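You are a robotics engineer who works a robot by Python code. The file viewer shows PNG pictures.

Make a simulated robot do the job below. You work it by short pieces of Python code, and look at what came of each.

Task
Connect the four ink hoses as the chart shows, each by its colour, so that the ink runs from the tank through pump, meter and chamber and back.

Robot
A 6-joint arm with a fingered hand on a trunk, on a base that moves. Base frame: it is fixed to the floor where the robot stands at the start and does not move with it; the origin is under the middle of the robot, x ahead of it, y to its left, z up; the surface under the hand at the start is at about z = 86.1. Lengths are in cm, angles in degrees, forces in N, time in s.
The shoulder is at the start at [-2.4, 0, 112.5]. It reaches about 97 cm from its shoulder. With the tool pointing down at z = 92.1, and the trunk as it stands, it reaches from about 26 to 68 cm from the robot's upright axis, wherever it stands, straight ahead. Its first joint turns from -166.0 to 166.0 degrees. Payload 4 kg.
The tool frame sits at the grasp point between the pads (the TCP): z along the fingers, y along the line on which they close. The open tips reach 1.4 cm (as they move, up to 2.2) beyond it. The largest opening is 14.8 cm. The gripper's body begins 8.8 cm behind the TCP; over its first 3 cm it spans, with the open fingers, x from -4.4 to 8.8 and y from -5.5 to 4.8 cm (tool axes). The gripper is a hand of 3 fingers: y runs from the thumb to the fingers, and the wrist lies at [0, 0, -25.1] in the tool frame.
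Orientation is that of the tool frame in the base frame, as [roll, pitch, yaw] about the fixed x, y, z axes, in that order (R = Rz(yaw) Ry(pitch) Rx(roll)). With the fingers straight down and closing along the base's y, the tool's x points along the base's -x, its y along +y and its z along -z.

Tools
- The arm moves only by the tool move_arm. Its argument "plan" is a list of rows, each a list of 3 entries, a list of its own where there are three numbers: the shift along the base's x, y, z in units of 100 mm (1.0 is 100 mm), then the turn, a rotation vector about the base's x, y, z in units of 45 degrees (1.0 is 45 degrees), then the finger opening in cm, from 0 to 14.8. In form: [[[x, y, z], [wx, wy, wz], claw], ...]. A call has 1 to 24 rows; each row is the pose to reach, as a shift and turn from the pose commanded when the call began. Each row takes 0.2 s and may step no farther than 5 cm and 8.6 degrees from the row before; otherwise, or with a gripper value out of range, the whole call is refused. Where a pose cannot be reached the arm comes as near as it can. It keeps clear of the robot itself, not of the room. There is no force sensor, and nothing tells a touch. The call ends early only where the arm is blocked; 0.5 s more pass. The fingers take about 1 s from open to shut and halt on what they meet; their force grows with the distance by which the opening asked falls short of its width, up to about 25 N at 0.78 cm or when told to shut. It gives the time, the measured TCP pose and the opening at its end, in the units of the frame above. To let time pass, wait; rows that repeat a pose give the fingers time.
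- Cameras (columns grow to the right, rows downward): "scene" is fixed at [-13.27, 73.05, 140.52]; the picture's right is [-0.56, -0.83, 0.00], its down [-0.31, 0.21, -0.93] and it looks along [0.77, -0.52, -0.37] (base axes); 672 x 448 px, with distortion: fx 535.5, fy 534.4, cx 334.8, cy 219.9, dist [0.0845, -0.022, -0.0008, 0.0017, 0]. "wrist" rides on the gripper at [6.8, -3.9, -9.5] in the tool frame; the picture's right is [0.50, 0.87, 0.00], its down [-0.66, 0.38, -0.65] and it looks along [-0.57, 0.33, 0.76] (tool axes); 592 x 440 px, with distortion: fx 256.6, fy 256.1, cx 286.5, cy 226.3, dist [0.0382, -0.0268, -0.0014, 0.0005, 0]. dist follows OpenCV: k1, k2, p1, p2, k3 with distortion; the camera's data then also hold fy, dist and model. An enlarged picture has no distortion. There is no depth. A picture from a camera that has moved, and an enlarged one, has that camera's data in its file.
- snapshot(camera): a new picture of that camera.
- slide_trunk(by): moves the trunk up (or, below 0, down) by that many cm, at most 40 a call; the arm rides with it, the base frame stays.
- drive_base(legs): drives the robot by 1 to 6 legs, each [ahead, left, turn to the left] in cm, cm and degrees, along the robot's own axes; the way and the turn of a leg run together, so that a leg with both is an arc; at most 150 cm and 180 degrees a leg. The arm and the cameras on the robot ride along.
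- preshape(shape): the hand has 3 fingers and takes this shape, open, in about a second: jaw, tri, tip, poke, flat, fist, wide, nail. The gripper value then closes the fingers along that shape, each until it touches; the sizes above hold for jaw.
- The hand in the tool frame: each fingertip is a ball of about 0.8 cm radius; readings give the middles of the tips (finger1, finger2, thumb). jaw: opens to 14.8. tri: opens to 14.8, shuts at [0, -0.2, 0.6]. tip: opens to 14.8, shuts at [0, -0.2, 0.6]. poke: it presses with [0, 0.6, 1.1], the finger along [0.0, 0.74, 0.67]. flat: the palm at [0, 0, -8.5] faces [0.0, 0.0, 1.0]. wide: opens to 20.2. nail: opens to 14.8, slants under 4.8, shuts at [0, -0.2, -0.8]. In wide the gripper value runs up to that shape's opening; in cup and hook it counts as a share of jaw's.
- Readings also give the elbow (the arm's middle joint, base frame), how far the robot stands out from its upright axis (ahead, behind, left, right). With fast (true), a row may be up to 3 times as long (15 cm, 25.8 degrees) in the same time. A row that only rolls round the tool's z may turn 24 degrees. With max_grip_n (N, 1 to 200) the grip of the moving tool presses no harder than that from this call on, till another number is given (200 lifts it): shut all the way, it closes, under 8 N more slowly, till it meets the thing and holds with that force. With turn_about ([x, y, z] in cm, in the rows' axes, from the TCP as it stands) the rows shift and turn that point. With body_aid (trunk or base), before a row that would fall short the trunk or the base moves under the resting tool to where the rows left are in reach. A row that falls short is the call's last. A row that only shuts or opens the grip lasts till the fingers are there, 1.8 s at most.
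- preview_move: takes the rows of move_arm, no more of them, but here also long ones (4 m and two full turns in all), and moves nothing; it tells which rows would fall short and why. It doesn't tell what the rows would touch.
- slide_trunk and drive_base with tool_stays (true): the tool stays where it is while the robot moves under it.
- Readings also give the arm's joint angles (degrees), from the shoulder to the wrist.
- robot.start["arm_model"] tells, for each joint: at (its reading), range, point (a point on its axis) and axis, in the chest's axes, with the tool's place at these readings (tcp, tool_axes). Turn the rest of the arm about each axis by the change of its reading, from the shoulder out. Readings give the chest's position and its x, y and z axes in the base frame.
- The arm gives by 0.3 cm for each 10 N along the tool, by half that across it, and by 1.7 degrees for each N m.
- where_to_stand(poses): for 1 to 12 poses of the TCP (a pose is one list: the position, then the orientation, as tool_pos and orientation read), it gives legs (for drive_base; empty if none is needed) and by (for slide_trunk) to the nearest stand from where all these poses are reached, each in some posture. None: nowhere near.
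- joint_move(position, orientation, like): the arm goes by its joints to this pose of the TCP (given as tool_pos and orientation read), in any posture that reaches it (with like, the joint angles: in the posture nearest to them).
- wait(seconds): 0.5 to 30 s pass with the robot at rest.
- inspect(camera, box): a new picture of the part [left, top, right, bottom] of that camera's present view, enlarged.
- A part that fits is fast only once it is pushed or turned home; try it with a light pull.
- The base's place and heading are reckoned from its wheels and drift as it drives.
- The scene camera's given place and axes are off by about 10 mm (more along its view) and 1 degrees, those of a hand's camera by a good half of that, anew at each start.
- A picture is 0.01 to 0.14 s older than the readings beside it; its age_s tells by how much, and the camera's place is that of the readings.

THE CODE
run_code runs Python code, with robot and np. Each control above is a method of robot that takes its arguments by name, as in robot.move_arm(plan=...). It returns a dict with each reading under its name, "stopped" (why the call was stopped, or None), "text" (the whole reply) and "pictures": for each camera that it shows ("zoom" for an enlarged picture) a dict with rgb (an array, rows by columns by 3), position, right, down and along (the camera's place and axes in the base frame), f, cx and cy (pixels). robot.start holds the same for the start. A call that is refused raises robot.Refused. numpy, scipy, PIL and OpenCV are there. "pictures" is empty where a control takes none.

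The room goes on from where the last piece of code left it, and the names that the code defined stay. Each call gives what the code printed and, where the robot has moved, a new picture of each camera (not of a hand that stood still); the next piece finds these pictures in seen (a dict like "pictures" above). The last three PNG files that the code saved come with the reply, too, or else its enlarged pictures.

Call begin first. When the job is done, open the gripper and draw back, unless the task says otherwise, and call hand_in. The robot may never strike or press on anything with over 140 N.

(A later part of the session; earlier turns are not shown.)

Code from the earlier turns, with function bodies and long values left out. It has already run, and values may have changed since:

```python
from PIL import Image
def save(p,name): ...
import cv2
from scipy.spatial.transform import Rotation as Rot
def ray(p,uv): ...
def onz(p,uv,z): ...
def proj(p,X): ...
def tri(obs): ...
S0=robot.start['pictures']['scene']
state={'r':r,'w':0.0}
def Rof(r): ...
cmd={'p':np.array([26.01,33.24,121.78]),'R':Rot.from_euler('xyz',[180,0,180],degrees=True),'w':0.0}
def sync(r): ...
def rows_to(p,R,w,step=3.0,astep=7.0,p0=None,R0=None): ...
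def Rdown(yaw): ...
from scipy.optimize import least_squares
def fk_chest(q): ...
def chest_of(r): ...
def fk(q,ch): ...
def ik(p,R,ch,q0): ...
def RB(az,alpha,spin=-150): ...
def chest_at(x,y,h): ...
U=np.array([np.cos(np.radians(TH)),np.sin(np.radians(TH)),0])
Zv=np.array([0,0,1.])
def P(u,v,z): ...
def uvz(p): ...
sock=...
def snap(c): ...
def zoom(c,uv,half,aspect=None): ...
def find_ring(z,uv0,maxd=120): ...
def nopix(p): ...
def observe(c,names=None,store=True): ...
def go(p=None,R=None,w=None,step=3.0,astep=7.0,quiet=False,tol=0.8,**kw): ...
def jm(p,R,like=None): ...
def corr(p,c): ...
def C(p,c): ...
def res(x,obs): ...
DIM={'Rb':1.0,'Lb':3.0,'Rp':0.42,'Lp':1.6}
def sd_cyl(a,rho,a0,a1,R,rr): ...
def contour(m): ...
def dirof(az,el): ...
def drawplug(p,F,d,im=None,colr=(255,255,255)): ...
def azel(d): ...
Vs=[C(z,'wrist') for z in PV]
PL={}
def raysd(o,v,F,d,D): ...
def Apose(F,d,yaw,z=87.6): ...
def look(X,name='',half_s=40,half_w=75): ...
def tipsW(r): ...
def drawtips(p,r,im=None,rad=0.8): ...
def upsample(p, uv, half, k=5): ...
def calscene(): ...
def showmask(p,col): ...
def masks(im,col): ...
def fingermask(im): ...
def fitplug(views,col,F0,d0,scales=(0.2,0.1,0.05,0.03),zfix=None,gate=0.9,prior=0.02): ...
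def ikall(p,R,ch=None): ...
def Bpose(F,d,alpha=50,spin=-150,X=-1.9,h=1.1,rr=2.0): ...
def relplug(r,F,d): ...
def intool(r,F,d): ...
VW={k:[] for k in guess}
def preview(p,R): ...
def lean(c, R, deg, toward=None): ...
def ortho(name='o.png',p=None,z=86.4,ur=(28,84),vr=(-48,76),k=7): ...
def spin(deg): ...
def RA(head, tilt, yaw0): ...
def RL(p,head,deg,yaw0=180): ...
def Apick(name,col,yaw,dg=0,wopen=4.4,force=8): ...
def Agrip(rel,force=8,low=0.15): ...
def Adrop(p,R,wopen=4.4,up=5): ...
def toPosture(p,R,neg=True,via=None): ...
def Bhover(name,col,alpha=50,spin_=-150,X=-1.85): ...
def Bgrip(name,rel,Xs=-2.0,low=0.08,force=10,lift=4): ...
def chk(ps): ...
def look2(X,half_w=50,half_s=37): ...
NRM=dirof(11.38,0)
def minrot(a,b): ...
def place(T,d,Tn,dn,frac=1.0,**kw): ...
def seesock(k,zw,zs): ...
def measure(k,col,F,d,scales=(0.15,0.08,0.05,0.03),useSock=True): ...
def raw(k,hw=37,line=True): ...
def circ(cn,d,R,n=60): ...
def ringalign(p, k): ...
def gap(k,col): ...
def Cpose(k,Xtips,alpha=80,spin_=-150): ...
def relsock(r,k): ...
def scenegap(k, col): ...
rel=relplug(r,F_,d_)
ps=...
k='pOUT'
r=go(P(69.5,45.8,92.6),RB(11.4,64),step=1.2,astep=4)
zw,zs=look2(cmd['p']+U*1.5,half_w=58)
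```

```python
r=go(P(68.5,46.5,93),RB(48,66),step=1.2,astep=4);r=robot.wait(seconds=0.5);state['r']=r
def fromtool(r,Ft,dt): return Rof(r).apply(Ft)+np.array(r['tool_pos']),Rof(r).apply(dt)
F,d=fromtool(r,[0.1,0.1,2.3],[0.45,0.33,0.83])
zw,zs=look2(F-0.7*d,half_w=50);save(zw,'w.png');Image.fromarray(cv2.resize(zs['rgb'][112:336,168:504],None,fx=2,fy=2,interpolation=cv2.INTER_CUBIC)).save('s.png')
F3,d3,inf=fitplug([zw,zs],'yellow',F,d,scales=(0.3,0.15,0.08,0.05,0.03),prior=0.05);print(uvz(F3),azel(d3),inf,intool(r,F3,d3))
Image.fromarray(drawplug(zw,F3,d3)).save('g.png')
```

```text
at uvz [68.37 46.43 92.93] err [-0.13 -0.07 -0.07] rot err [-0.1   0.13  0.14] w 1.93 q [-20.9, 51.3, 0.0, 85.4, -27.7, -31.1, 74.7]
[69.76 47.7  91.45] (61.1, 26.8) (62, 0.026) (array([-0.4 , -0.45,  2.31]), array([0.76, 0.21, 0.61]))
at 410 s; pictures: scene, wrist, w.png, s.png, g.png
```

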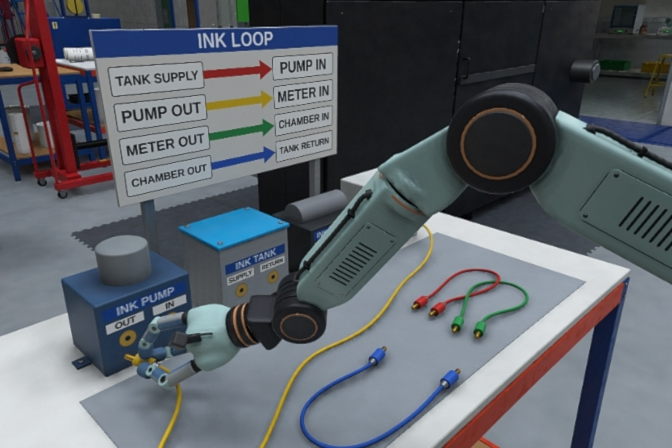

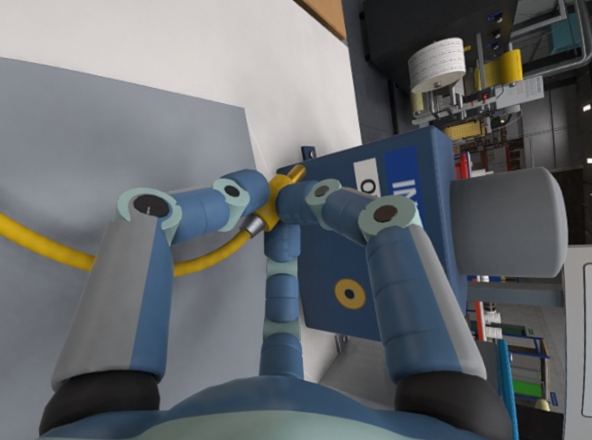

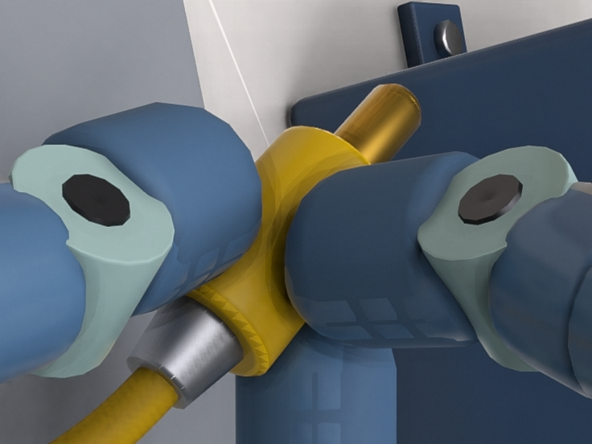

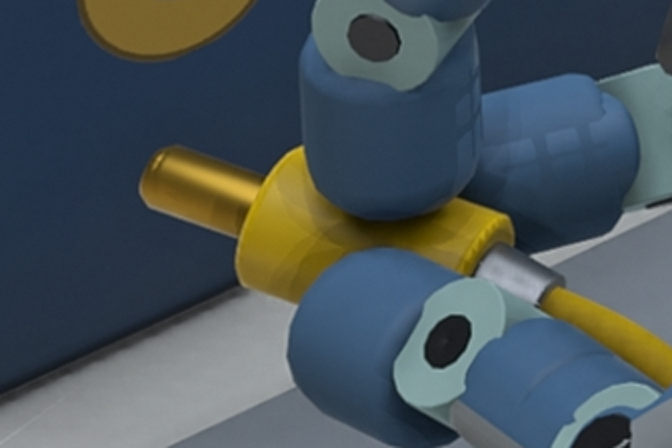

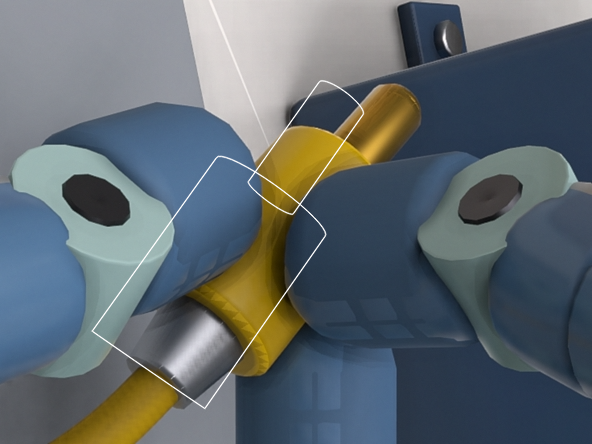

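```python
LT=5.3
def clickfit(obs,T0=None,d0=None):
    # obs: (view, tip px, tail px or None)
    if T0 is None:
        T0,_=tri([(p,a) for p,a,b in obs]);B0,_=tri([(p,b) for p,a,b in obs if b is not None]);d0=(T0-B0)/np.linalg.norm(T0-B0);print('free length',np.linalg.norm(T0-B0),azel(d0))
    def f(x):
        T=x[:3];d=dirof(x[3],x[4]);o=[]
        for p,a,b in obs:
            s_=np.linalg.norm(T-p['position'])/p['f']
            o+=list((proj(p,T)[0]-a)*s_)
            if b is not None: o+=list((proj(p,T-LT*d)[0]-b)*s_)
        return np.array(o)
    so=least_squares(f,np.r_[T0,azel(d0)]);d=dirof(*so.x[3:]);print('click',uvz(so.x[:3]),azel(d),so.fun)
    return so.x[:3]-1.61*d,d
def drawfull(p,F,d,im=None):
    im=p['rgb'].copy() if im is None else im
    for a,R,cc in[(1.61,0.2,(255,255,255)),(1.42,0.355,(255,255,255)),(-0.12,0.86,(255,255,255)),(-2.6,0.86,(255,255,255)),(-2.72,0.57,(255,0,255)),(-3.69,0.42,(255,0,255))]:
        for q in proj(p,circ(F+a*d,d,R,36)): 
            x,y=int(round(q[0])),int(round(q[1]))
            if 0<=x<im.shape[1]-1 and 0<=y<im.shape[0]-1: im[y:y+2,x:x+2]=cc
    return im
def show2(zw,zs,F,d):
    Image.fromarray(drawfull(zw,F,d)).save('w.png')
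    q=dict(zs);q['rgb']=cv2.resize(zs['rgb'][112:336,168:504],None,fx=2,fy=2,interpolation=cv2.INTER_CUBIC);q['f']=zs['f']*2;q['cx']=(zs['cx']-168+.5)*2-.5;q['cy']=(zs['cy']-112+.5)*2-.5
    Image.fromarray(drawfull(q,F,d)).save('s.png')
def s2(xy): return ((xy[0]+.5)/2-.5+168,(xy[1]+.5)/2-.5+112)
F3,d3=clickfit([(zw,(403,98),(150,381)),(zs,s2((150,176)),s2((552,293)))]);print(intool(r,F3,d3))
F4,d4,inf=fitplug([zw,zs],'yellow',F3,d3,scales=(0.04,0.025),prior=0.1);print(uvz(F4),azel(d4),inf,intool(r,F4,d4))
show2(zw,zs,F3,d3)
```

```text
free length 5.652629341569444 (40.4, 6.6)
click [71.36 48.74 92.64] (44.4, 11.4) [-0.06 -0.06  0.1  -0.02  0.08 -0.04  0.    0.08]
(array([0.39, 0.04, 2.25]), array([0.47, 0.35, 0.81]))
[70.41 47.84 92.1 ] (45.1, 16.0) (49, 0.015) (array([0.18, 0.21, 2.59]), array([0.53, 0.37, 0.76]))
at 410 s; pictures: w.png, s.png
```

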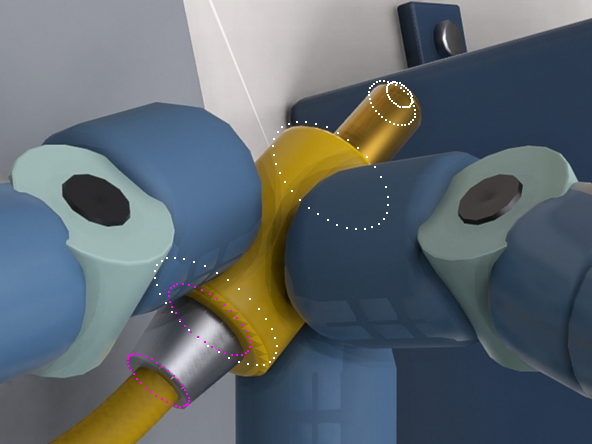

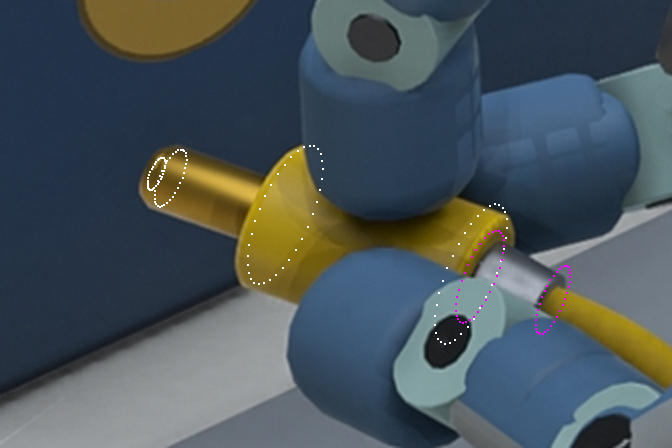

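```python
def crop(p,X,half,k):
    uv=proj(p,X)[0];x0=int(uv[0]-half*1.5);y0=int(uv[1]-half)
    M=np.array([[k,0,-(x0-0.5)*k-0.5],[0,k,-(y0-0.5)*k-0.5]])
    q=dict(p);q['rgb']=cv2.warpAffine(p['rgb'],M,(int(3*half*k),int(2*half*k)),flags=cv2.INTER_CUBIC);q['f']=p['f']*k;q['cx']=M[0,0]*p['cx']+M[0,2];q['cy']=M[1,1]*p['cy']+M[1,2];return q
p=VW['r1'][1];F_,d_,inf=fitplug([p],'red',*PL['r1'],zfix=86.98);q=crop(p,F_-d_,130,2);Image.fromarray(drawfull(q,F_,d_)).save('a.png')
p=Vs[0];F_,d_,inf=fitplug([p],'blue',P(46.28,14.25,86.98),dirof(-65.9,0),zfix=86.98);q=crop(p,F_-d_,90,3);Image.fromarray(drawfull(q,F_,d_)).save('b.png')
```

```text
at 410 s; pictures: a.png, b.png
```

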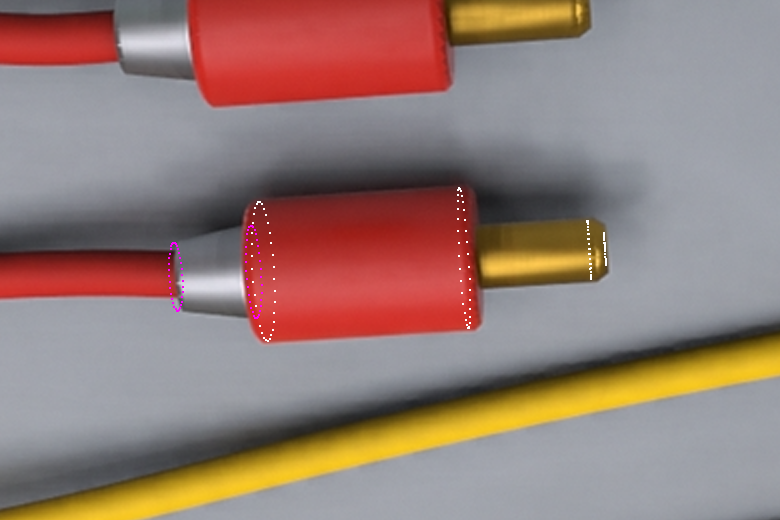

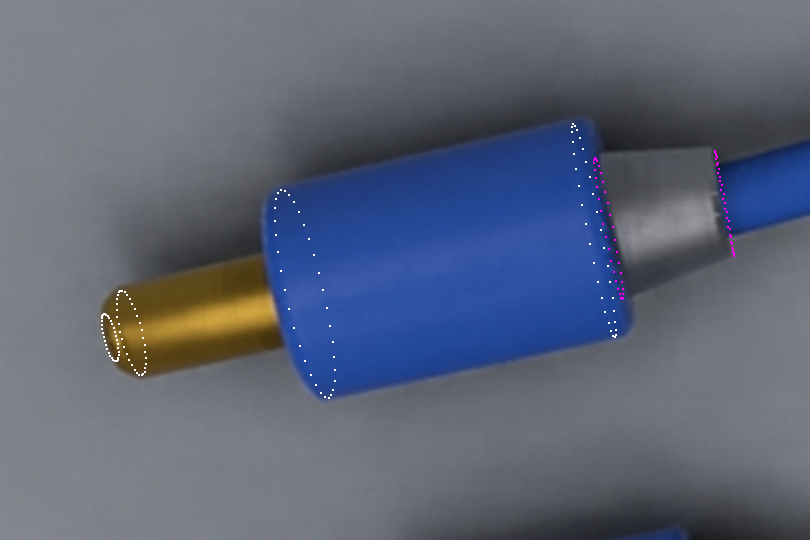

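```python
DIM.update(Rb=0.865,Lb=2.76,Rp=0.36,Lp=1.6)
Ft,dt=intool(r,F3,d3)
r=go(P(68.5,46.5,95),RB(48,66,-185),step=1.2,astep=4);r=robot.wait(seconds=0.5);state['r']=r;print(r['fingertips'])
F,d=fromtool(r,Ft,dt)
zw,zs=look2(F-0.7*d,half_w=50);show2(zw,zs,F,d)
```

```text
at uvz [68.44 46.48 95.05] err [-0.06 -0.02  0.05] rot err [-0.22 -0.2  -0.08] w 1.93 q [-21.1, 49.1, 0.0, 86.1, -28.0, -29.8, 110.3]
[[0.4, 0.26, -0.01], [-1.45, 0.76, 0.51], [-0.08, -1.63, 0.52]]
at 412 s; pictures: scene, wrist, w.png, s.png
```

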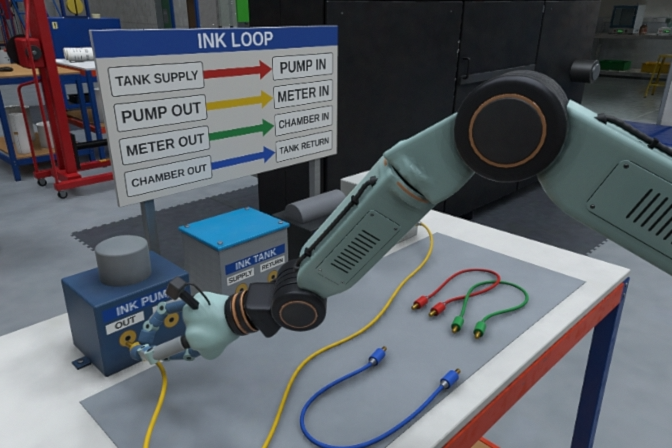

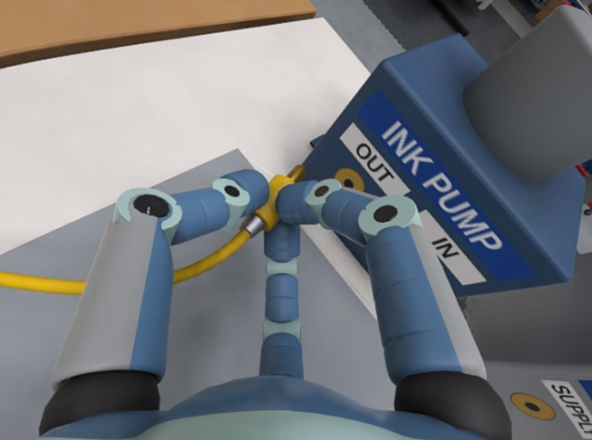

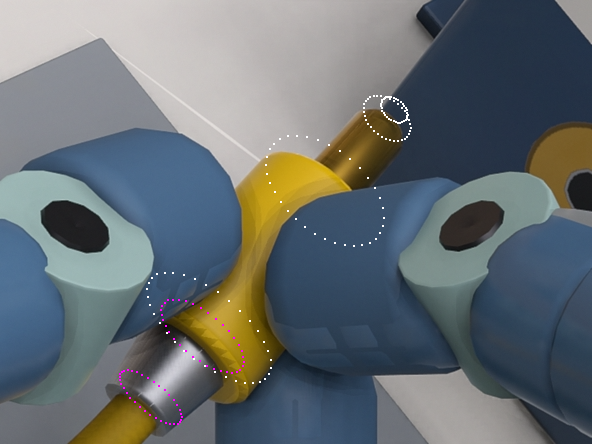

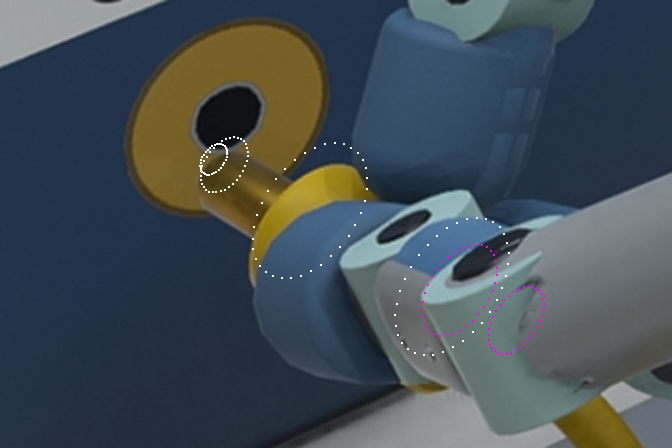

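```python
from scipy.ndimage import map_coordinates as mc
PROF={'pin':[(0,0.375),(1.47,0.375),(1.62,0.24)],'body':[(0.02,0.76),(-0.09,0.875),(-2.66,0.875),(-2.78,0.76)],'cone':[(-2.78,0.57),(-3.69,0.43)]}
def frame(d):
    e1=np.cross(d,[0.1,0.2,1]);e1/=np.linalg.norm(e1);return e1,np.cross(d,e1)
def isPart(rgb,part,col):
    hsv=cv2.cvtColor(np.clip(rgb,0,255).astype(np.uint8).reshape(-1,1,3),cv2.COLOR_RGB2HSV).reshape(-1,3).astype(int);H,S,Vv=hsv.T
    if part=='pin' or (part=='body' and col=='yellow'): return (H>10)&(H<32)&(S>80)
    if part=='cone': return S<50
    if col=='blue': return (H>108)&(H<124)&(S>130)&(rgb[:,2]-rgb[:,1]>30)
    if col=='red': return ((H<8)|(H>168))&(S>100)
    if col=='green': return (H>55)&(H<86)&(S>100)
def edgepts(p,F,d,col,rng,parts):
    e1,e2=frame(d);t=np.linspace(0,2*np.pi,72,endpoint=False);ring=np.outer(np.cos(t),e1)+np.outer(np.sin(t),e2)
    sc=p['f']/((F-p['position'])@p['along'])
    if '_b' not in p: p['_b']=cv2.GaussianBlur(p['rgb'],(0,0),0.8).astype(np.float32)
    im=p['_b'];H={};out=[]
    for part,pr in PROF.items():
        X=np.concatenate([F+a*d+R*ring for a,R in pr]);uv=proj(p,X);idx=cv2.convexHull(uv.astype(np.float32),returnPoints=False)[:,0];H[part]=(X[idx],uv[idx])
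    for part in parts:
        X,uv=H[part];n=len(X);L=np.linalg.norm(np.roll(uv,-1,0)-uv,axis=1);cum=np.r_[0,np.cumsum(L)];cen=uv.mean(0)
        for s_ in np.arange(0,cum[-1],0.07*sc):
            i=min(np.searchsorted(cum,s_,side='right')-1,n-1);j=(i+1)%n;a=(s_-cum[i])/max(L[i],1e-6)
            x=X[i]*(1-a)+X[j]*a;q=proj(p,x)[0];tn=(uv[j]-uv[i])/max(L[i],1e-6);nn=np.array([tn[1],-tn[0]])
            if nn@(q-cen)<0: nn=-nn
            if any(cv2.pointPolygonTest(H[o][1].astype(np.float32),(float(q[0]),float(q[1])),True)>-0.06*sc for o in H if o!=part): continue
            ts=np.arange(-rng*sc-3,rng*sc+3.01,0.5);S=q+ts[:,None]*nn
            if S.min()<1 or S[:,0].max()>im.shape[1]-2 or S[:,1].max()>im.shape[0]-2: continue
            c=np.stack([mc(im[...,k_],(S[:,1],S[:,0]),order=1) for k_ in range(3)],1)
            g=np.linalg.norm(c[2:]-c[:-2],axis=1);ok=isPart(c,part,col)
            kk=np.arange(6,len(ts)-6);valid=ok[kk-5]&ok[kk-6]&(~ok[kk+5]|(part=='cone'))
            if not valid.any(): continue
            gg=np.where(valid,g[kk-1],0);m=int(np.argmax(gg))
            if gg[m]<6: continue
            e=q+ts[kk[m]]*nn;rel=x-F;aa=rel@d
            out.append((aa,rel-aa*d,e,nn,sc,part))
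    return out
def edgefit(views,col,F,d,rngs=(0.25,0.15,0.08,0.05,0.05),shift=0.12,parts=('pin','body','cone'),draw=True,sh0=None):
    # the first view is the reference; the others may slide sideways a little
    sh=np.zeros((len(views),2)) if sh0 is None else np.array(sh0,float)
    def mv(p,s_): q=dict(p);q['position']=p['position']+p['right']*s_[0]+p['down']*s_[1];return q
    for p in views: p['_b']=cv2.GaussianBlur(p['rgb'],(0,0),0.8).astype(np.float32)
    for rng in rngs:
        E=[edgepts(mv(p,s_),F,d,col,rng,parts) for p,s_ in zip(views,sh)];e1,e2=frame(d)
        A=[(np.array([e[0] for e in Ei]),np.array([e[1] for e in Ei]),np.array([e[2] for e in Ei]),np.array([e[3] for e in Ei]),Ei[0][4]) if Ei else None for Ei in E]
        def un(x):
            Q=Rot.from_rotvec(e1*x[3]/3+e2*x[4]/3);s2_=sh.copy();s2_[1:]+=x[5:].reshape(-1,2);return F+x[:3],Q,s2_
        def f(x):
            F2,Q,s2_=un(x);o=[]
            for p,a,s_ in zip(views,A,s2_):
                if a is None: continue
                uv=proj(mv(p,s_),F2+Q.apply(np.outer(a[0],d)+a[1]));r_=((uv-a[2])*a[3]).sum(1)/a[4];c_=max(rng/4,0.012)
                o.append(np.sign(r_)*c_*np.sqrt(np.log1p((r_/c_)**2))/0.03)
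            return np.r_[np.concatenate(o),s2_[1:].ravel()/shift,x[:5]/0.5]
        so=least_squares(f,np.zeros(5+2*(len(views)-1)));F,Q,sh=un(so.x);d=Q.apply(d)
    cov=np.linalg.inv(so.jac.T@so.jac)
    print('edgefit F',uvz(F),azel(d),'n',[len(e) for e in E],'shift',sh[1:].ravel(),'sd deg',np.degrees(np.sqrt(np.diag(cov)[3:5])/3),'rms',round(float(np.sqrt((so.fun**2).mean())*0.03),3))
    if draw:
        ims=[]
        for p,s_,Ei in zip(views,sh,E):
            q=mv(p,s_);im=p['rgb'].copy()
            for e in Ei: im[int(round(e[2][1])),int(round(e[2][0]))]=(255,0,0)
            q['rgb']=im;sc=p['f']/((F-p['position'])@p['along']);q=crop(q,F-d,int(sc*2.4),200/int(sc*2.4));ims.append(cv2.resize(drawfull(q,F,d),(600,400)))
        Image.fromarray(np.concatenate(ims,1)).save('g.png')
    state['sh']=sh
    return F,d
def incam(p,F,d): B=np.stack([p['right'],p['down'],p['along']]);return B@(F-p['position']),B@d
def fromcam(p,Fc,dc): B=np.stack([p['right'],p['down'],p['along']]);return B.T@Fc+p['position'],B.T@dc
F5,d5=clickfit([(zw,(384,123),(134,407)),(zs,s2((213,168)),None)],F+1.61*d,d)
F5,d5=edgefit([zw,zs],'yellow',F5,d5,rngs=(0.12,0.08,0.05,0.05));print(intool(r,F5,d5))
F6,d6=edgefit([zw],'yellow',F5,d5,rngs=(0.08,0.05,0.05),draw=False);print(intool(r,F6,d6))
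```

```text
click [71.79 48.12 94.42] (24.3, 7.1) [ 0.03 -0.06  0.   -0.    0.05  0.05]
edgefit F [70.26 47.73 94.08] (24.3, 7.4) n [91, 44] shift [0.08 0.04] sd deg [0.44 0.15] rms 0.012
(array([0.02, 0.08, 2.41]), array([0.52, 0.35, 0.78]))
edgefit F [70.26 47.73 94.08] (24.3, 6.5) n [91] shift [] sd deg [0.84 0.18] rms 0.01
(array([0.01, 0.08, 2.41]), array([0.51, 0.35, 0.79]))
at 412 s; pictures: g.png
```

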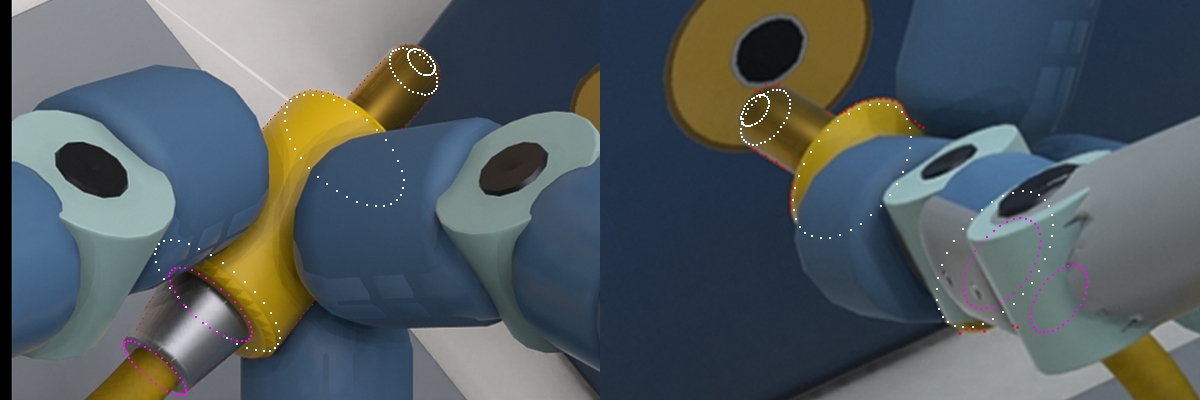

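```python
HAND={'c':incam(zw,F5,d5)}
def wristmeasure(k,col,rngs=(0.2,0.12,0.07,0.05,0.05),parts=('pin','body','cone')):
    robot.wait(seconds=0.5)
    w=C(snap('wrist'),'wrist');F,d=fromcam(w,*HAND['c'])
    zw=C(zoom('wrist',proj(w,F-0.8*d)[0],48),'wrist')
    F,d=fromcam(zw,*HAND['c']);F,d=edgefit([zw],col,F,d,rngs=rngs,parts=parts)
    old=HAND['c'];HAND['c']=incam(zw,F,d);print('  moved in hand',HAND['c'][0]-old[0],round(float(np.degrees(np.arccos(min(1,HAND['c'][1]@old[1])))),1))
    S=sock[k].copy()
    zk=C(zoom('wrist',proj(w,S)[0],37),'wrist');f=find_ring(zk,proj(zk,S)[0],maxd=50)
    if f is not None: S=zk['position']+ray(zk,f)[0]*np.linalg.norm(S-zk['position']);print('  sock off',uvz(S-sock[k]))
    else: print('  ring not found')
    T=F+1.62*d;print('  tip-sock',np.array([(T-S)@NRM,(T-S)@np.cross(Zv,NRM),(T-S)[2]]),azel(d))
    return T,d,S
def align(k,col,stand):
    T,d,S=wristmeasure(k,col);place(T,d,S-NRM*stand,NRM);return T,d,S
r=go(P(69,45.8,92.6),RB(14,52),step=1.2,astep=4)
align(k,'yellow',2.6);T,d,S=wristmeasure(k,'yellow')
```

```text
at uvz [69.   45.94 92.73] err [0.   0.14 0.13] rot err [ 0.1  -0.28 -0.19] w 1.92 q [-32.0, 52.3, 0.0, 74.1, 84.2, -25.0, -8.4]
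edgefit F [70.88 46.11 91.26] (10.7, 0.8) n [95] shift [] sd deg [0.79 0.34] rms 0.009
  moved in hand [ 0.01 -0.   -0.06] 0.6
  sock off [ 0.    0.11 -0.07]
  tip-sock [-4.82  0.24 -0.07] (10.7, 0.8)
at uvz [71.17 45.54 92.69] err [-0.07  0.   -0.02] rot err [-0.12 -0.13  0.12] w 1.92 q [-30.4, 54.5, 0.0, 68.3, 92.8, -22.6, -19.1]
edgefit F [72.97 45.78 91.39] (12.1, 0.3) n [88] shift [] sd deg [0.77 0.34] rms 0.009
  moved in hand [-0.   -0.01  0.02] 0.5
  sock off [-0.07  0.   -0.08]
  tip-sock [-2.66  0.05  0.06] (12.1, 0.3)
at 417 s; pictures: scene, wrist, g.png
```

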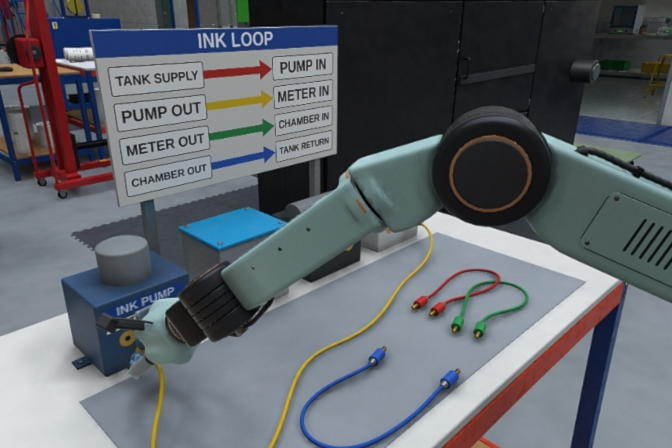

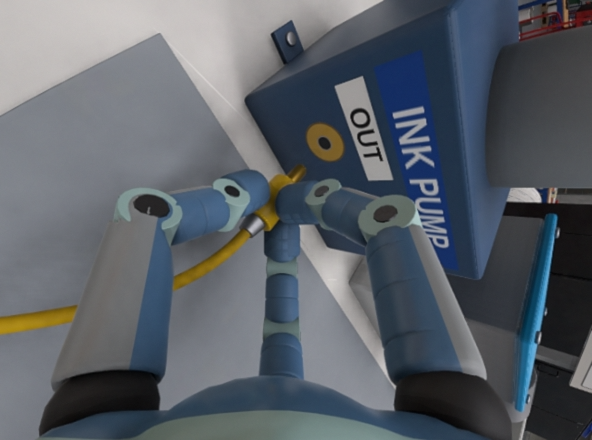

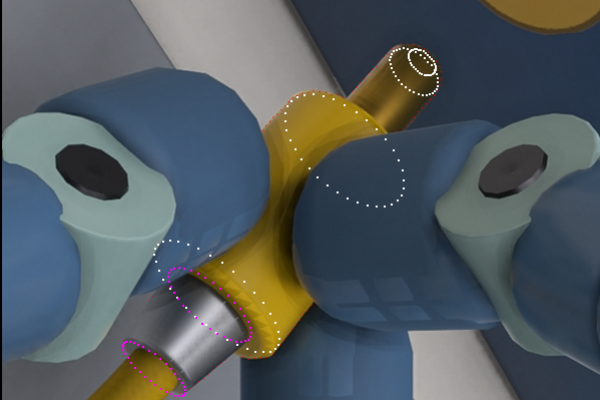

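```python
place(T,d,S-NRM*0.35,NRM,step=0.4);robot.wait(seconds=0.5);raw(k)
zw=state['views'][0];F,d=fromcam(zw,*HAND['c']);Image.fromarray(drawfull(zw,F,d)).save('g.png');print(uvz(F+1.62*d-sock[k]))
```

```text
at uvz [73.57 45.48 92.67] err [ 0.02 -0.07 -0.  ] rot err [-0.15  0.11  0.06] w 1.92 q [-29.6, 58.0, 0.0, 60.4, 104.5, -23.2, -31.5]
[-0.29  0.02 -0.19]
at 419 s; pictures: scene, wrist, w.png, s.png, g.png
```

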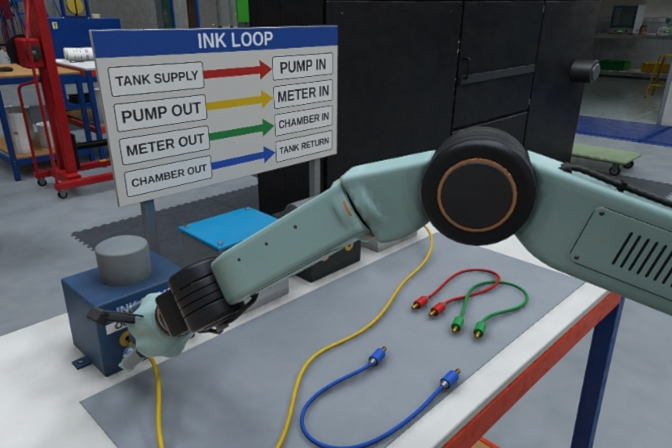

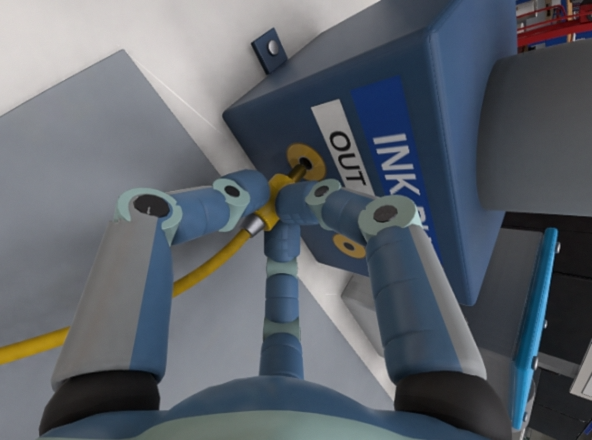

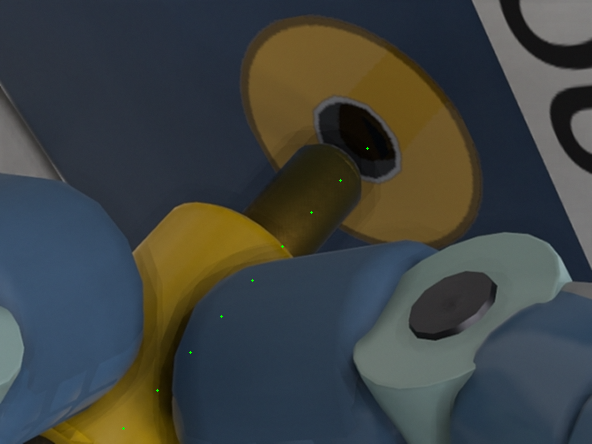

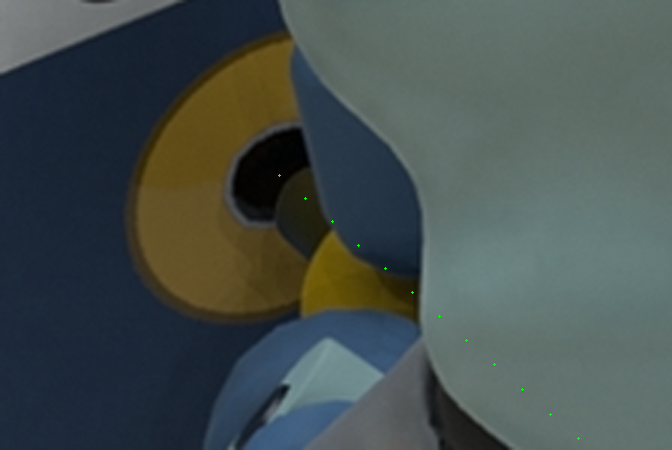

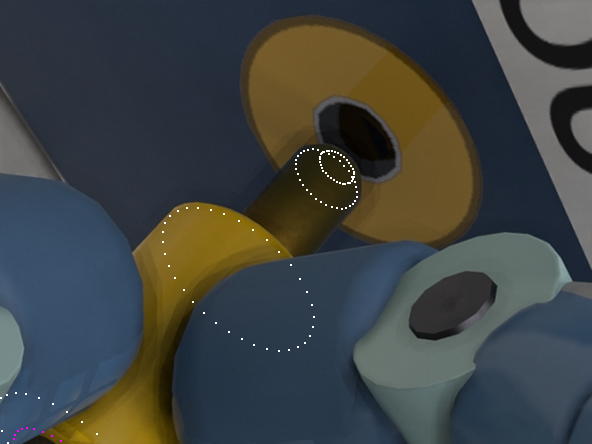

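```python
def slidein(total,stop=0.3):
    done=0
    while done<total-1e-6:
        s_=0.8 if done==0 else 0.25
        r=go(cmd['p']+NRM*s_,step=0.2,tol=1.5);done+=s_
        lag=(cmd['p']-np.array(r['tool_pos']))@NRM
        if lag>stop: break
    print('pushed',done,'lag',lag,r['fingertips'])
slidein(1.8);raw(k)
```

```text
at uvz [74.29 45.53 92.56] err [-0.06 -0.02 -0.11] rot err [ 0.07 -0.1   0.06] w 2.07 q [-29.3, 59.2, 0.0, 57.7, 107.7, -23.3, -35.2]
at uvz [74.43 45.68 92.65] err [-0.17  0.13 -0.02] rot err [-0.02  0.09  0.03] w 1.9 q [-29.3, 59.5, 0.0, 57.0, 109.0, -23.5, -36.5]
at uvz [74.77 45.62 92.63] err [-0.09  0.07 -0.04] rot err [0.05 0.02 0.03] w 1.89 q [-29.1, 59.9, 0.0, 56.0, 110.0, -23.5, -37.7]
at uvz [74.89 45.69 92.76] err [-0.21  0.13  0.09] rot err [-0.02  0.09  0.03] w 1.89 q [-29.1, 60.3, 0.0, 55.2, 111.1, -23.6, -38.8]
at uvz [75.14 45.72 92.77] err [-0.21  0.17  0.1 ] rot err [0.03 0.14 0.2 ] w 1.94 q [-29.0, 60.7, 0.0, 54.3, 112.5, -23.8, -40.4]
pushed 1.8 lag 0.20811089990538179 [[0.41, 0.31, 0.15], [-1.43, 0.66, 0.38], [-0.08, -1.63, 0.52]]
at 423 s; pictures: scene, wrist, w.png, s.png
```

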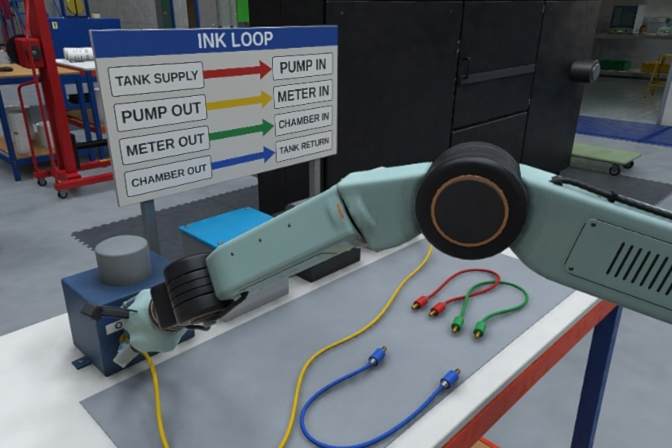

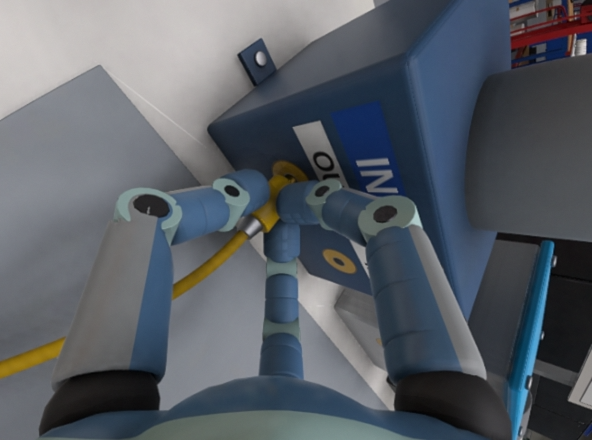

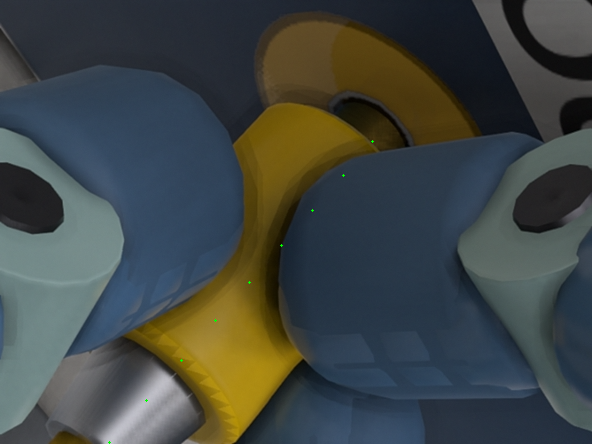

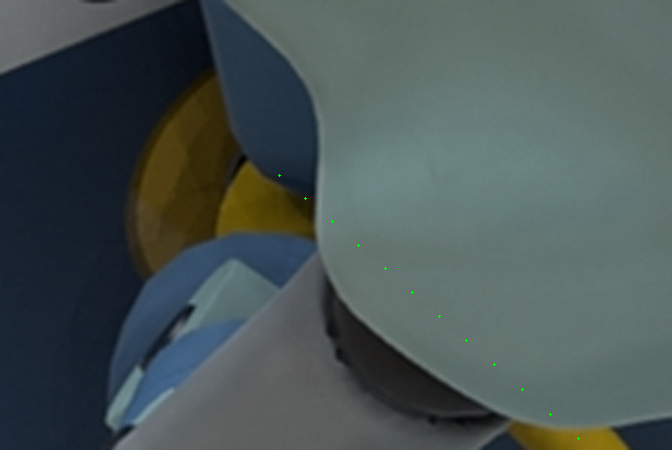

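```python
def release():
    r=go(cmd['p']-NRM*0.2,step=0.3,quiet=True)
    r=go(cmd['p']-NRM*0.3,w=2.9,step=0.15,quiet=True);r=go(quiet=True)
    r=go(cmd['p']-NRM*1.2,w=3.6,step=0.4,quiet=True)
    r=go(cmd['p']-NRM*1.5+Zv*0.6,w=4.0,step=0.6)
def toC(k,alpha=80,spin_=-150):
    c,R=Cpose(k,-4.5,alpha,spin_);chk([(c,R)])
    r=go(c+Zv*1.2,R,w=4.0,step=1,astep=4,quiet=True);r=go(c,step=0.5);print(relsock(r,k))
def wristgap(k,col,g0=0.4):
    w=C(snap('wrist'),'wrist');zw=C(zoom('wrist',proj(w,sock[k]-NRM*1.3)[0],45),'wrist')
    zw,off=ringalign(zw,k)
    F,d=edgefit([zw],col,sock[k]-NRM*g0,NRM,rngs=(0.3,0.2,0.1,0.06,0.05),parts=('body','cone'))
    print('ring px shift',off,'F-sock',uvz(F-sock[k]));return zw
release();toC(k);raw(k,hw=60,line=False);print(scenegap(k,'yellow'))
```

```text
at uvz [72.07 45.57 93.19] err [-0.09  0.03 -0.08] rot err [0.05 0.02 0.03] w 4.1 q [-30.2, 55.3, 0.0, 65.2, 99.5, -23.3, -25.7]
[72.33 45.75 91.5 ] [-32.58  65.15   0.    70.49  42.53 -51.51  31.69] 0.0
at uvz [72.4  45.77 91.53] err [0.08 0.02 0.03] rot err [-0.27  0.23 -0.21] w 4.11 q [-32.6, 65.3, 0.0, 70.2, 43.0, -51.2, 31.1]
[[-3.91  0.05  2.9 ]
 [-4.49 -2.55 -1.38]
 [-4.65  2.41 -1.47]]
(np.float64(0.54), 89.0)
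at 430 s; pictures: scene, wrist, w.png, s.png
```

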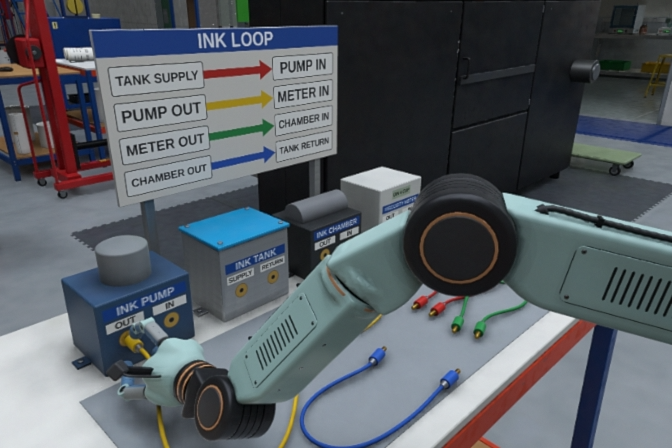

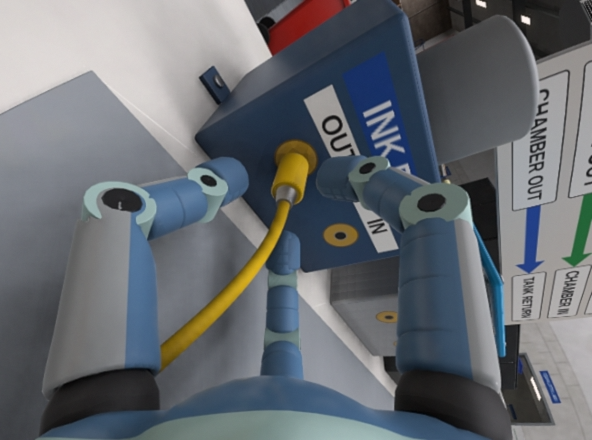

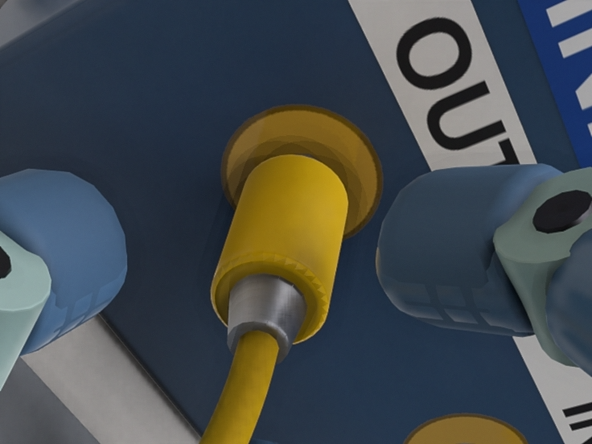

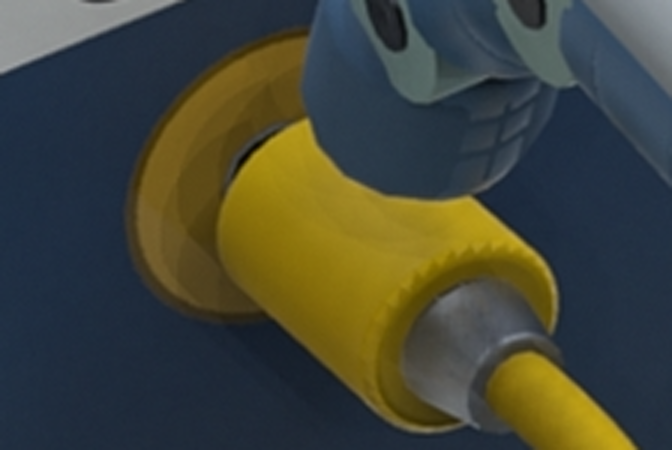

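```python
def pushhome(k,col,maxlag=1.1,maxpush=2.5):
    r=go(cmd['p']-NRM*0.1,w=2.2,quiet=True);r=go(quiet=True)
    r=go(w=0,max_grip_n=12,quiet=True);r=robot.wait(seconds=0.5);print(r['width'],relsock(r,k))
    done=0
    while done<maxpush:
        s_=0.3 if done<1.1 else 0.2
        r=go(cmd['p']+NRM*s_,step=0.15,tol=2,quiet=True);done+=s_
        e=np.array(r['tool_pos'])-cmd['p'];print(round(done,2),'err',uvz(e),'tips',relsock(r,k)[:,0],r['width'],scenegap(k,col))
        if -e@NRM>maxlag or np.hypot(*uvz(e)[1:])>0.4: break
    state['lag']=-e@NRM
    raw(k,hw=60,line=False)
pushhome(k,'yellow')
```

```text
0.03 [[-4.39 -0.    0.98]
 [-4.66 -0.87 -0.48]
 [-4.53  0.8  -0.49]]
0.3 err [-0.29  0.04 -0.  ] tips [-4.33 -4.6  -4.48] 0.07 (np.float64(0.5), 127.0)
0.6 err [-0.52  0.01  0.03] tips [-4.25 -4.53 -4.52] 0.1 (np.float64(0.42), 117.0)
0.9 err [-0.74  0.22 -0.03] tips [-4.18 -4.44 -4.44] 0.15 (np.float64(0.38), 114.0)
1.2 err [-0.64  0.08  0.06] tips [-3.79 -4.05 -4.05] 0.16 (np.float64(-0.08), 59.0)
1.4 err [-0.79  0.12  0.07] tips [-3.68 -3.99 -3.99] 0.16 (np.float64(-0.08), 62.0)
1.6 err [-0.94 -0.01  0.03] tips [-3.63 -3.95 -3.94] 0.19 (np.float64(-0.08), 61.0)
1.8 err [-1.08  0.    0.01] tips [-3.62 -3.89 -3.89] 0.21 (np.float64(-0.08), 59.0)
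2.0 err [-1.26  0.14  0.09] tips [-3.7  -3.86 -3.86] 0.28 (np.float64(-0.08), 59.0)
at 439 s; pictures: scene, wrist, w.png, s.png
```

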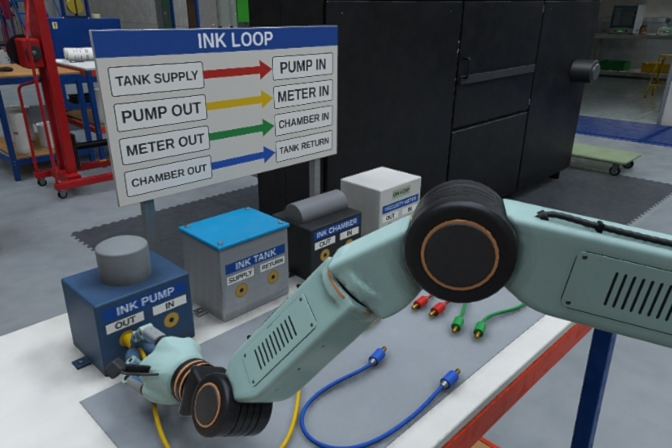

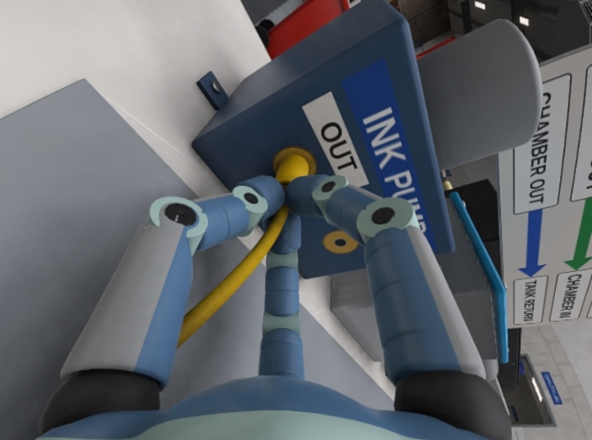

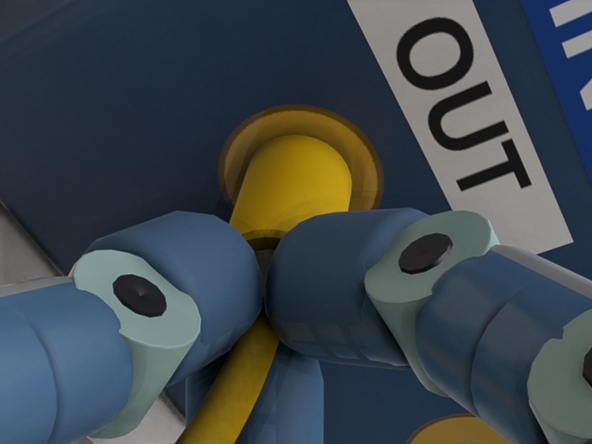

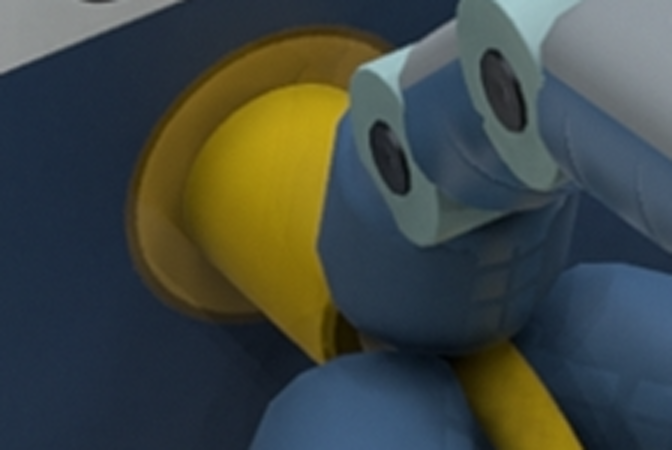

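```python
def finish(k,col,alpha=80,spin_=-150):
    r=go(cmd['p']-NRM*state['lag'],step=0.4,tol=1.8,quiet=True)
    r=go(w=3.0,quiet=True);r=go(quiet=True);print('gap',scenegap(k,col))
    c,R=Cpose(k,-2.1,alpha,spin_);r=go(c,R,step=0.5,quiet=True)
    r=go(w=0,max_grip_n=8,quiet=True);r=robot.wait(seconds=0.5);t0=relsock(r,k)[:,0].mean();print('grip',r['width'],t0)
    r=go(cmd['p']-NRM*0.26,step=0.1,quiet=True);print('pull: tips moved',relsock(r,k)[:,0].mean()-t0)
    r=go(cmd['p']+NRM*0.26,step=0.1,quiet=True)
    r=go(w=3.6,quiet=True);r=go(quiet=True)
    r=go(cmd['p']-NRM*3+Zv*1.0,w=4.5,step=0.8,quiet=True);print('gap',scenegap(k,col))
    raw(k,hw=60,line=False)
    go(cmd['p']-NRM*2+Zv*10,step=1.5)
finish(k,'yellow')
go(P(60,10,112),RB(11,70));ortho()
```

```text
gap (np.float64(-0.08), 38.0)
grip 1.44 -2.0955835552802693
pull: tips moved -0.02928939113434792
gap (np.float64(-0.08), 66.0)
at uvz [ 69.8   45.83 102.6 ] err [0.07 0.1  0.1 ] rot err [ 0.16 -0.06  0.04] w 4.55 q [-34.7, 49.7, 0.0, 82.8, 46.6, -50.4, 27.6]
at uvz [ 59.93   9.86 111.84] err [-0.07 -0.14 -0.16] rot err [0.27 0.01 0.24] w 4.55 q [3.1, 12.6, 0.0, 124.0, -6.1, -34.3, 64.4]
at 454 s; pictures: scene, wrist, w.png, s.png, o.png
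```

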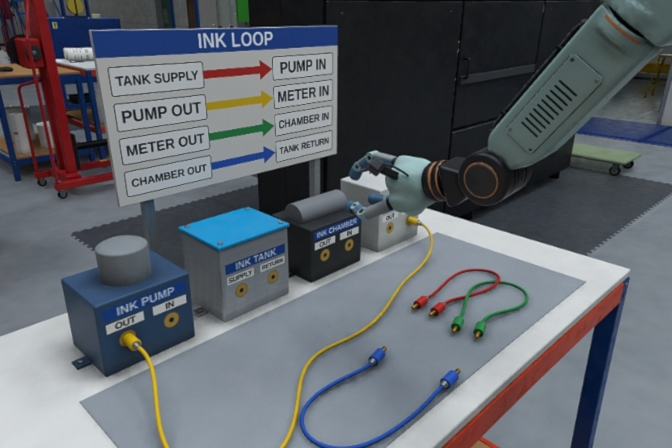

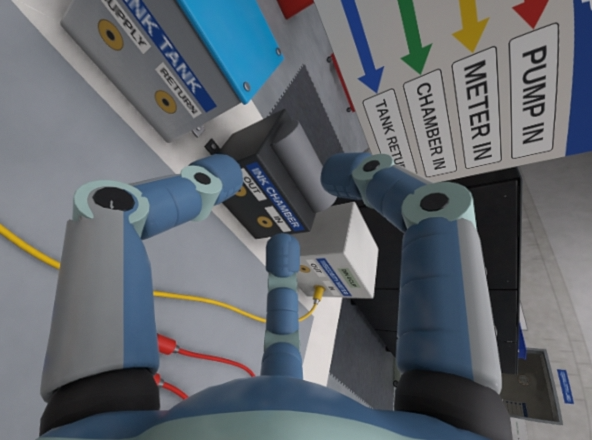

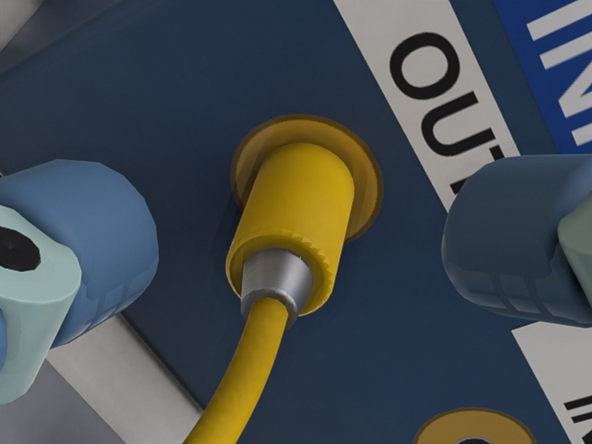

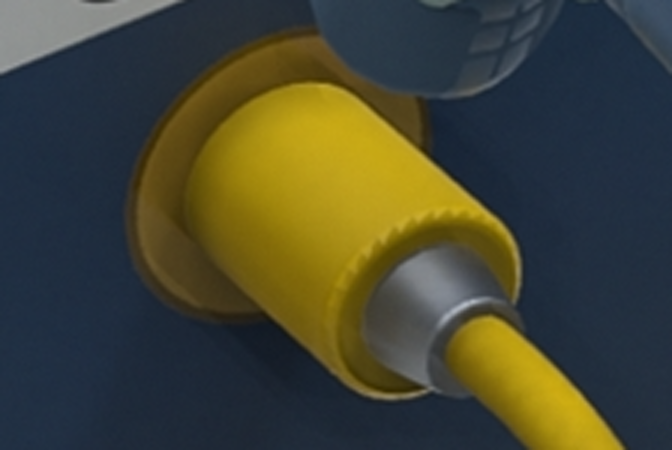

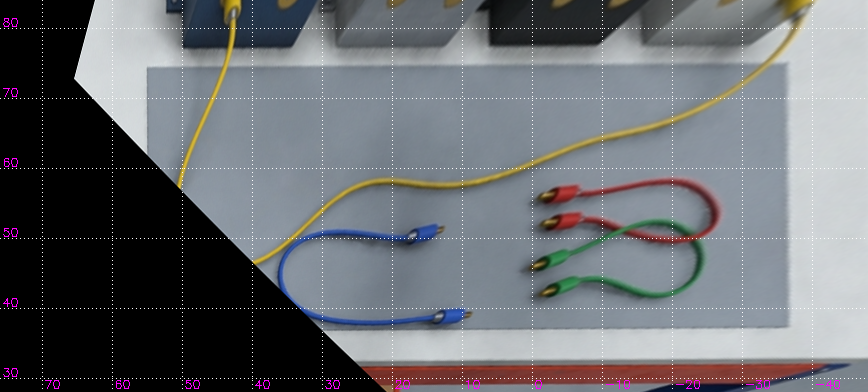

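```python
def scenefit(name,col,F0=None,d0=None):
    F,d=PL[name] if F0 is None else (F0,d0)
    zs=C(zoom('scene',proj(C(S0,'scene'),F-d)[0],37),'scene')
    F,d,inf=fitplug([zs],col,F,d,zfix=86.98,scales=(0.5,0.25,0.12,0.06,0.03));print(name,uvz(F),azel(d),inf);PL[name]=(F,d)
    Image.fromarray(drawplug(zs,F,d)).save(name+'.png')
scenefit('b2','blue');scenefit('b1','blue')
c,R=Bpose(*PL['b2'])
ps=[(P(55,14,106),RB(-25,62)),(P(51,16,100),R),(c,R)];chk(ps)
for p,R_ in ps[:2]: go(p,R_,step=2,astep=5)
rel=Bhover('b2','blue')
```

```text
b2 [50.3  15.06 86.98] (-65.5, -0.0) (170, 0.02)
b1 [38.5  11.25 86.98] (-74.9, 0.0) (185, 0.027)
[ 55.  14. 106.] [-20.96  19.96   0.   118.49  78.39 -50.72  20.4 ] 0.0
[ 51.  16. 100.] [-24.98  34.71   0.    93.64 123.8  -71.18  13.79] 0.0
[49.91 16.7  88.32] [-25.43  46.79   0.    94.14 119.71 -64.81  25.51] 0.0
at uvz [ 54.81  14.12 105.96] err [-0.19  0.12 -0.04] rot err [-0.22 -0.08 -0.06] w 4.56 q [-21.1, 20.1, 0.0, 118.6, 78.3, -51.1, 20.6]
at uvz [ 50.81  16.09 100.04] err [-0.19  0.09  0.04] rot err [-0.21 -0.03 -0.17] w 4.56 q [-25.0, 34.8, 0.0, 93.4, 123.8, -71.4, 13.8]
at uvz [49.99 16.64 90.36] err [ 0.07 -0.01  0.04] rot err [-0.21 -0.03 -0.17] w 3.56 q [-25.5, 44.6, 0.0, 94.6, 120.4, -65.8, 23.9]
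[50.2  15.21 86.98] (-65.3, 0.1) (160, 0.01)
[[ 0.57  0.09  4.96]
 [-1.77 -2.09  2.15]
 [-1.86  2.34  2.05]]
at 461 s; pictures: scene, wrist, b1.png, s.png, w.png
```

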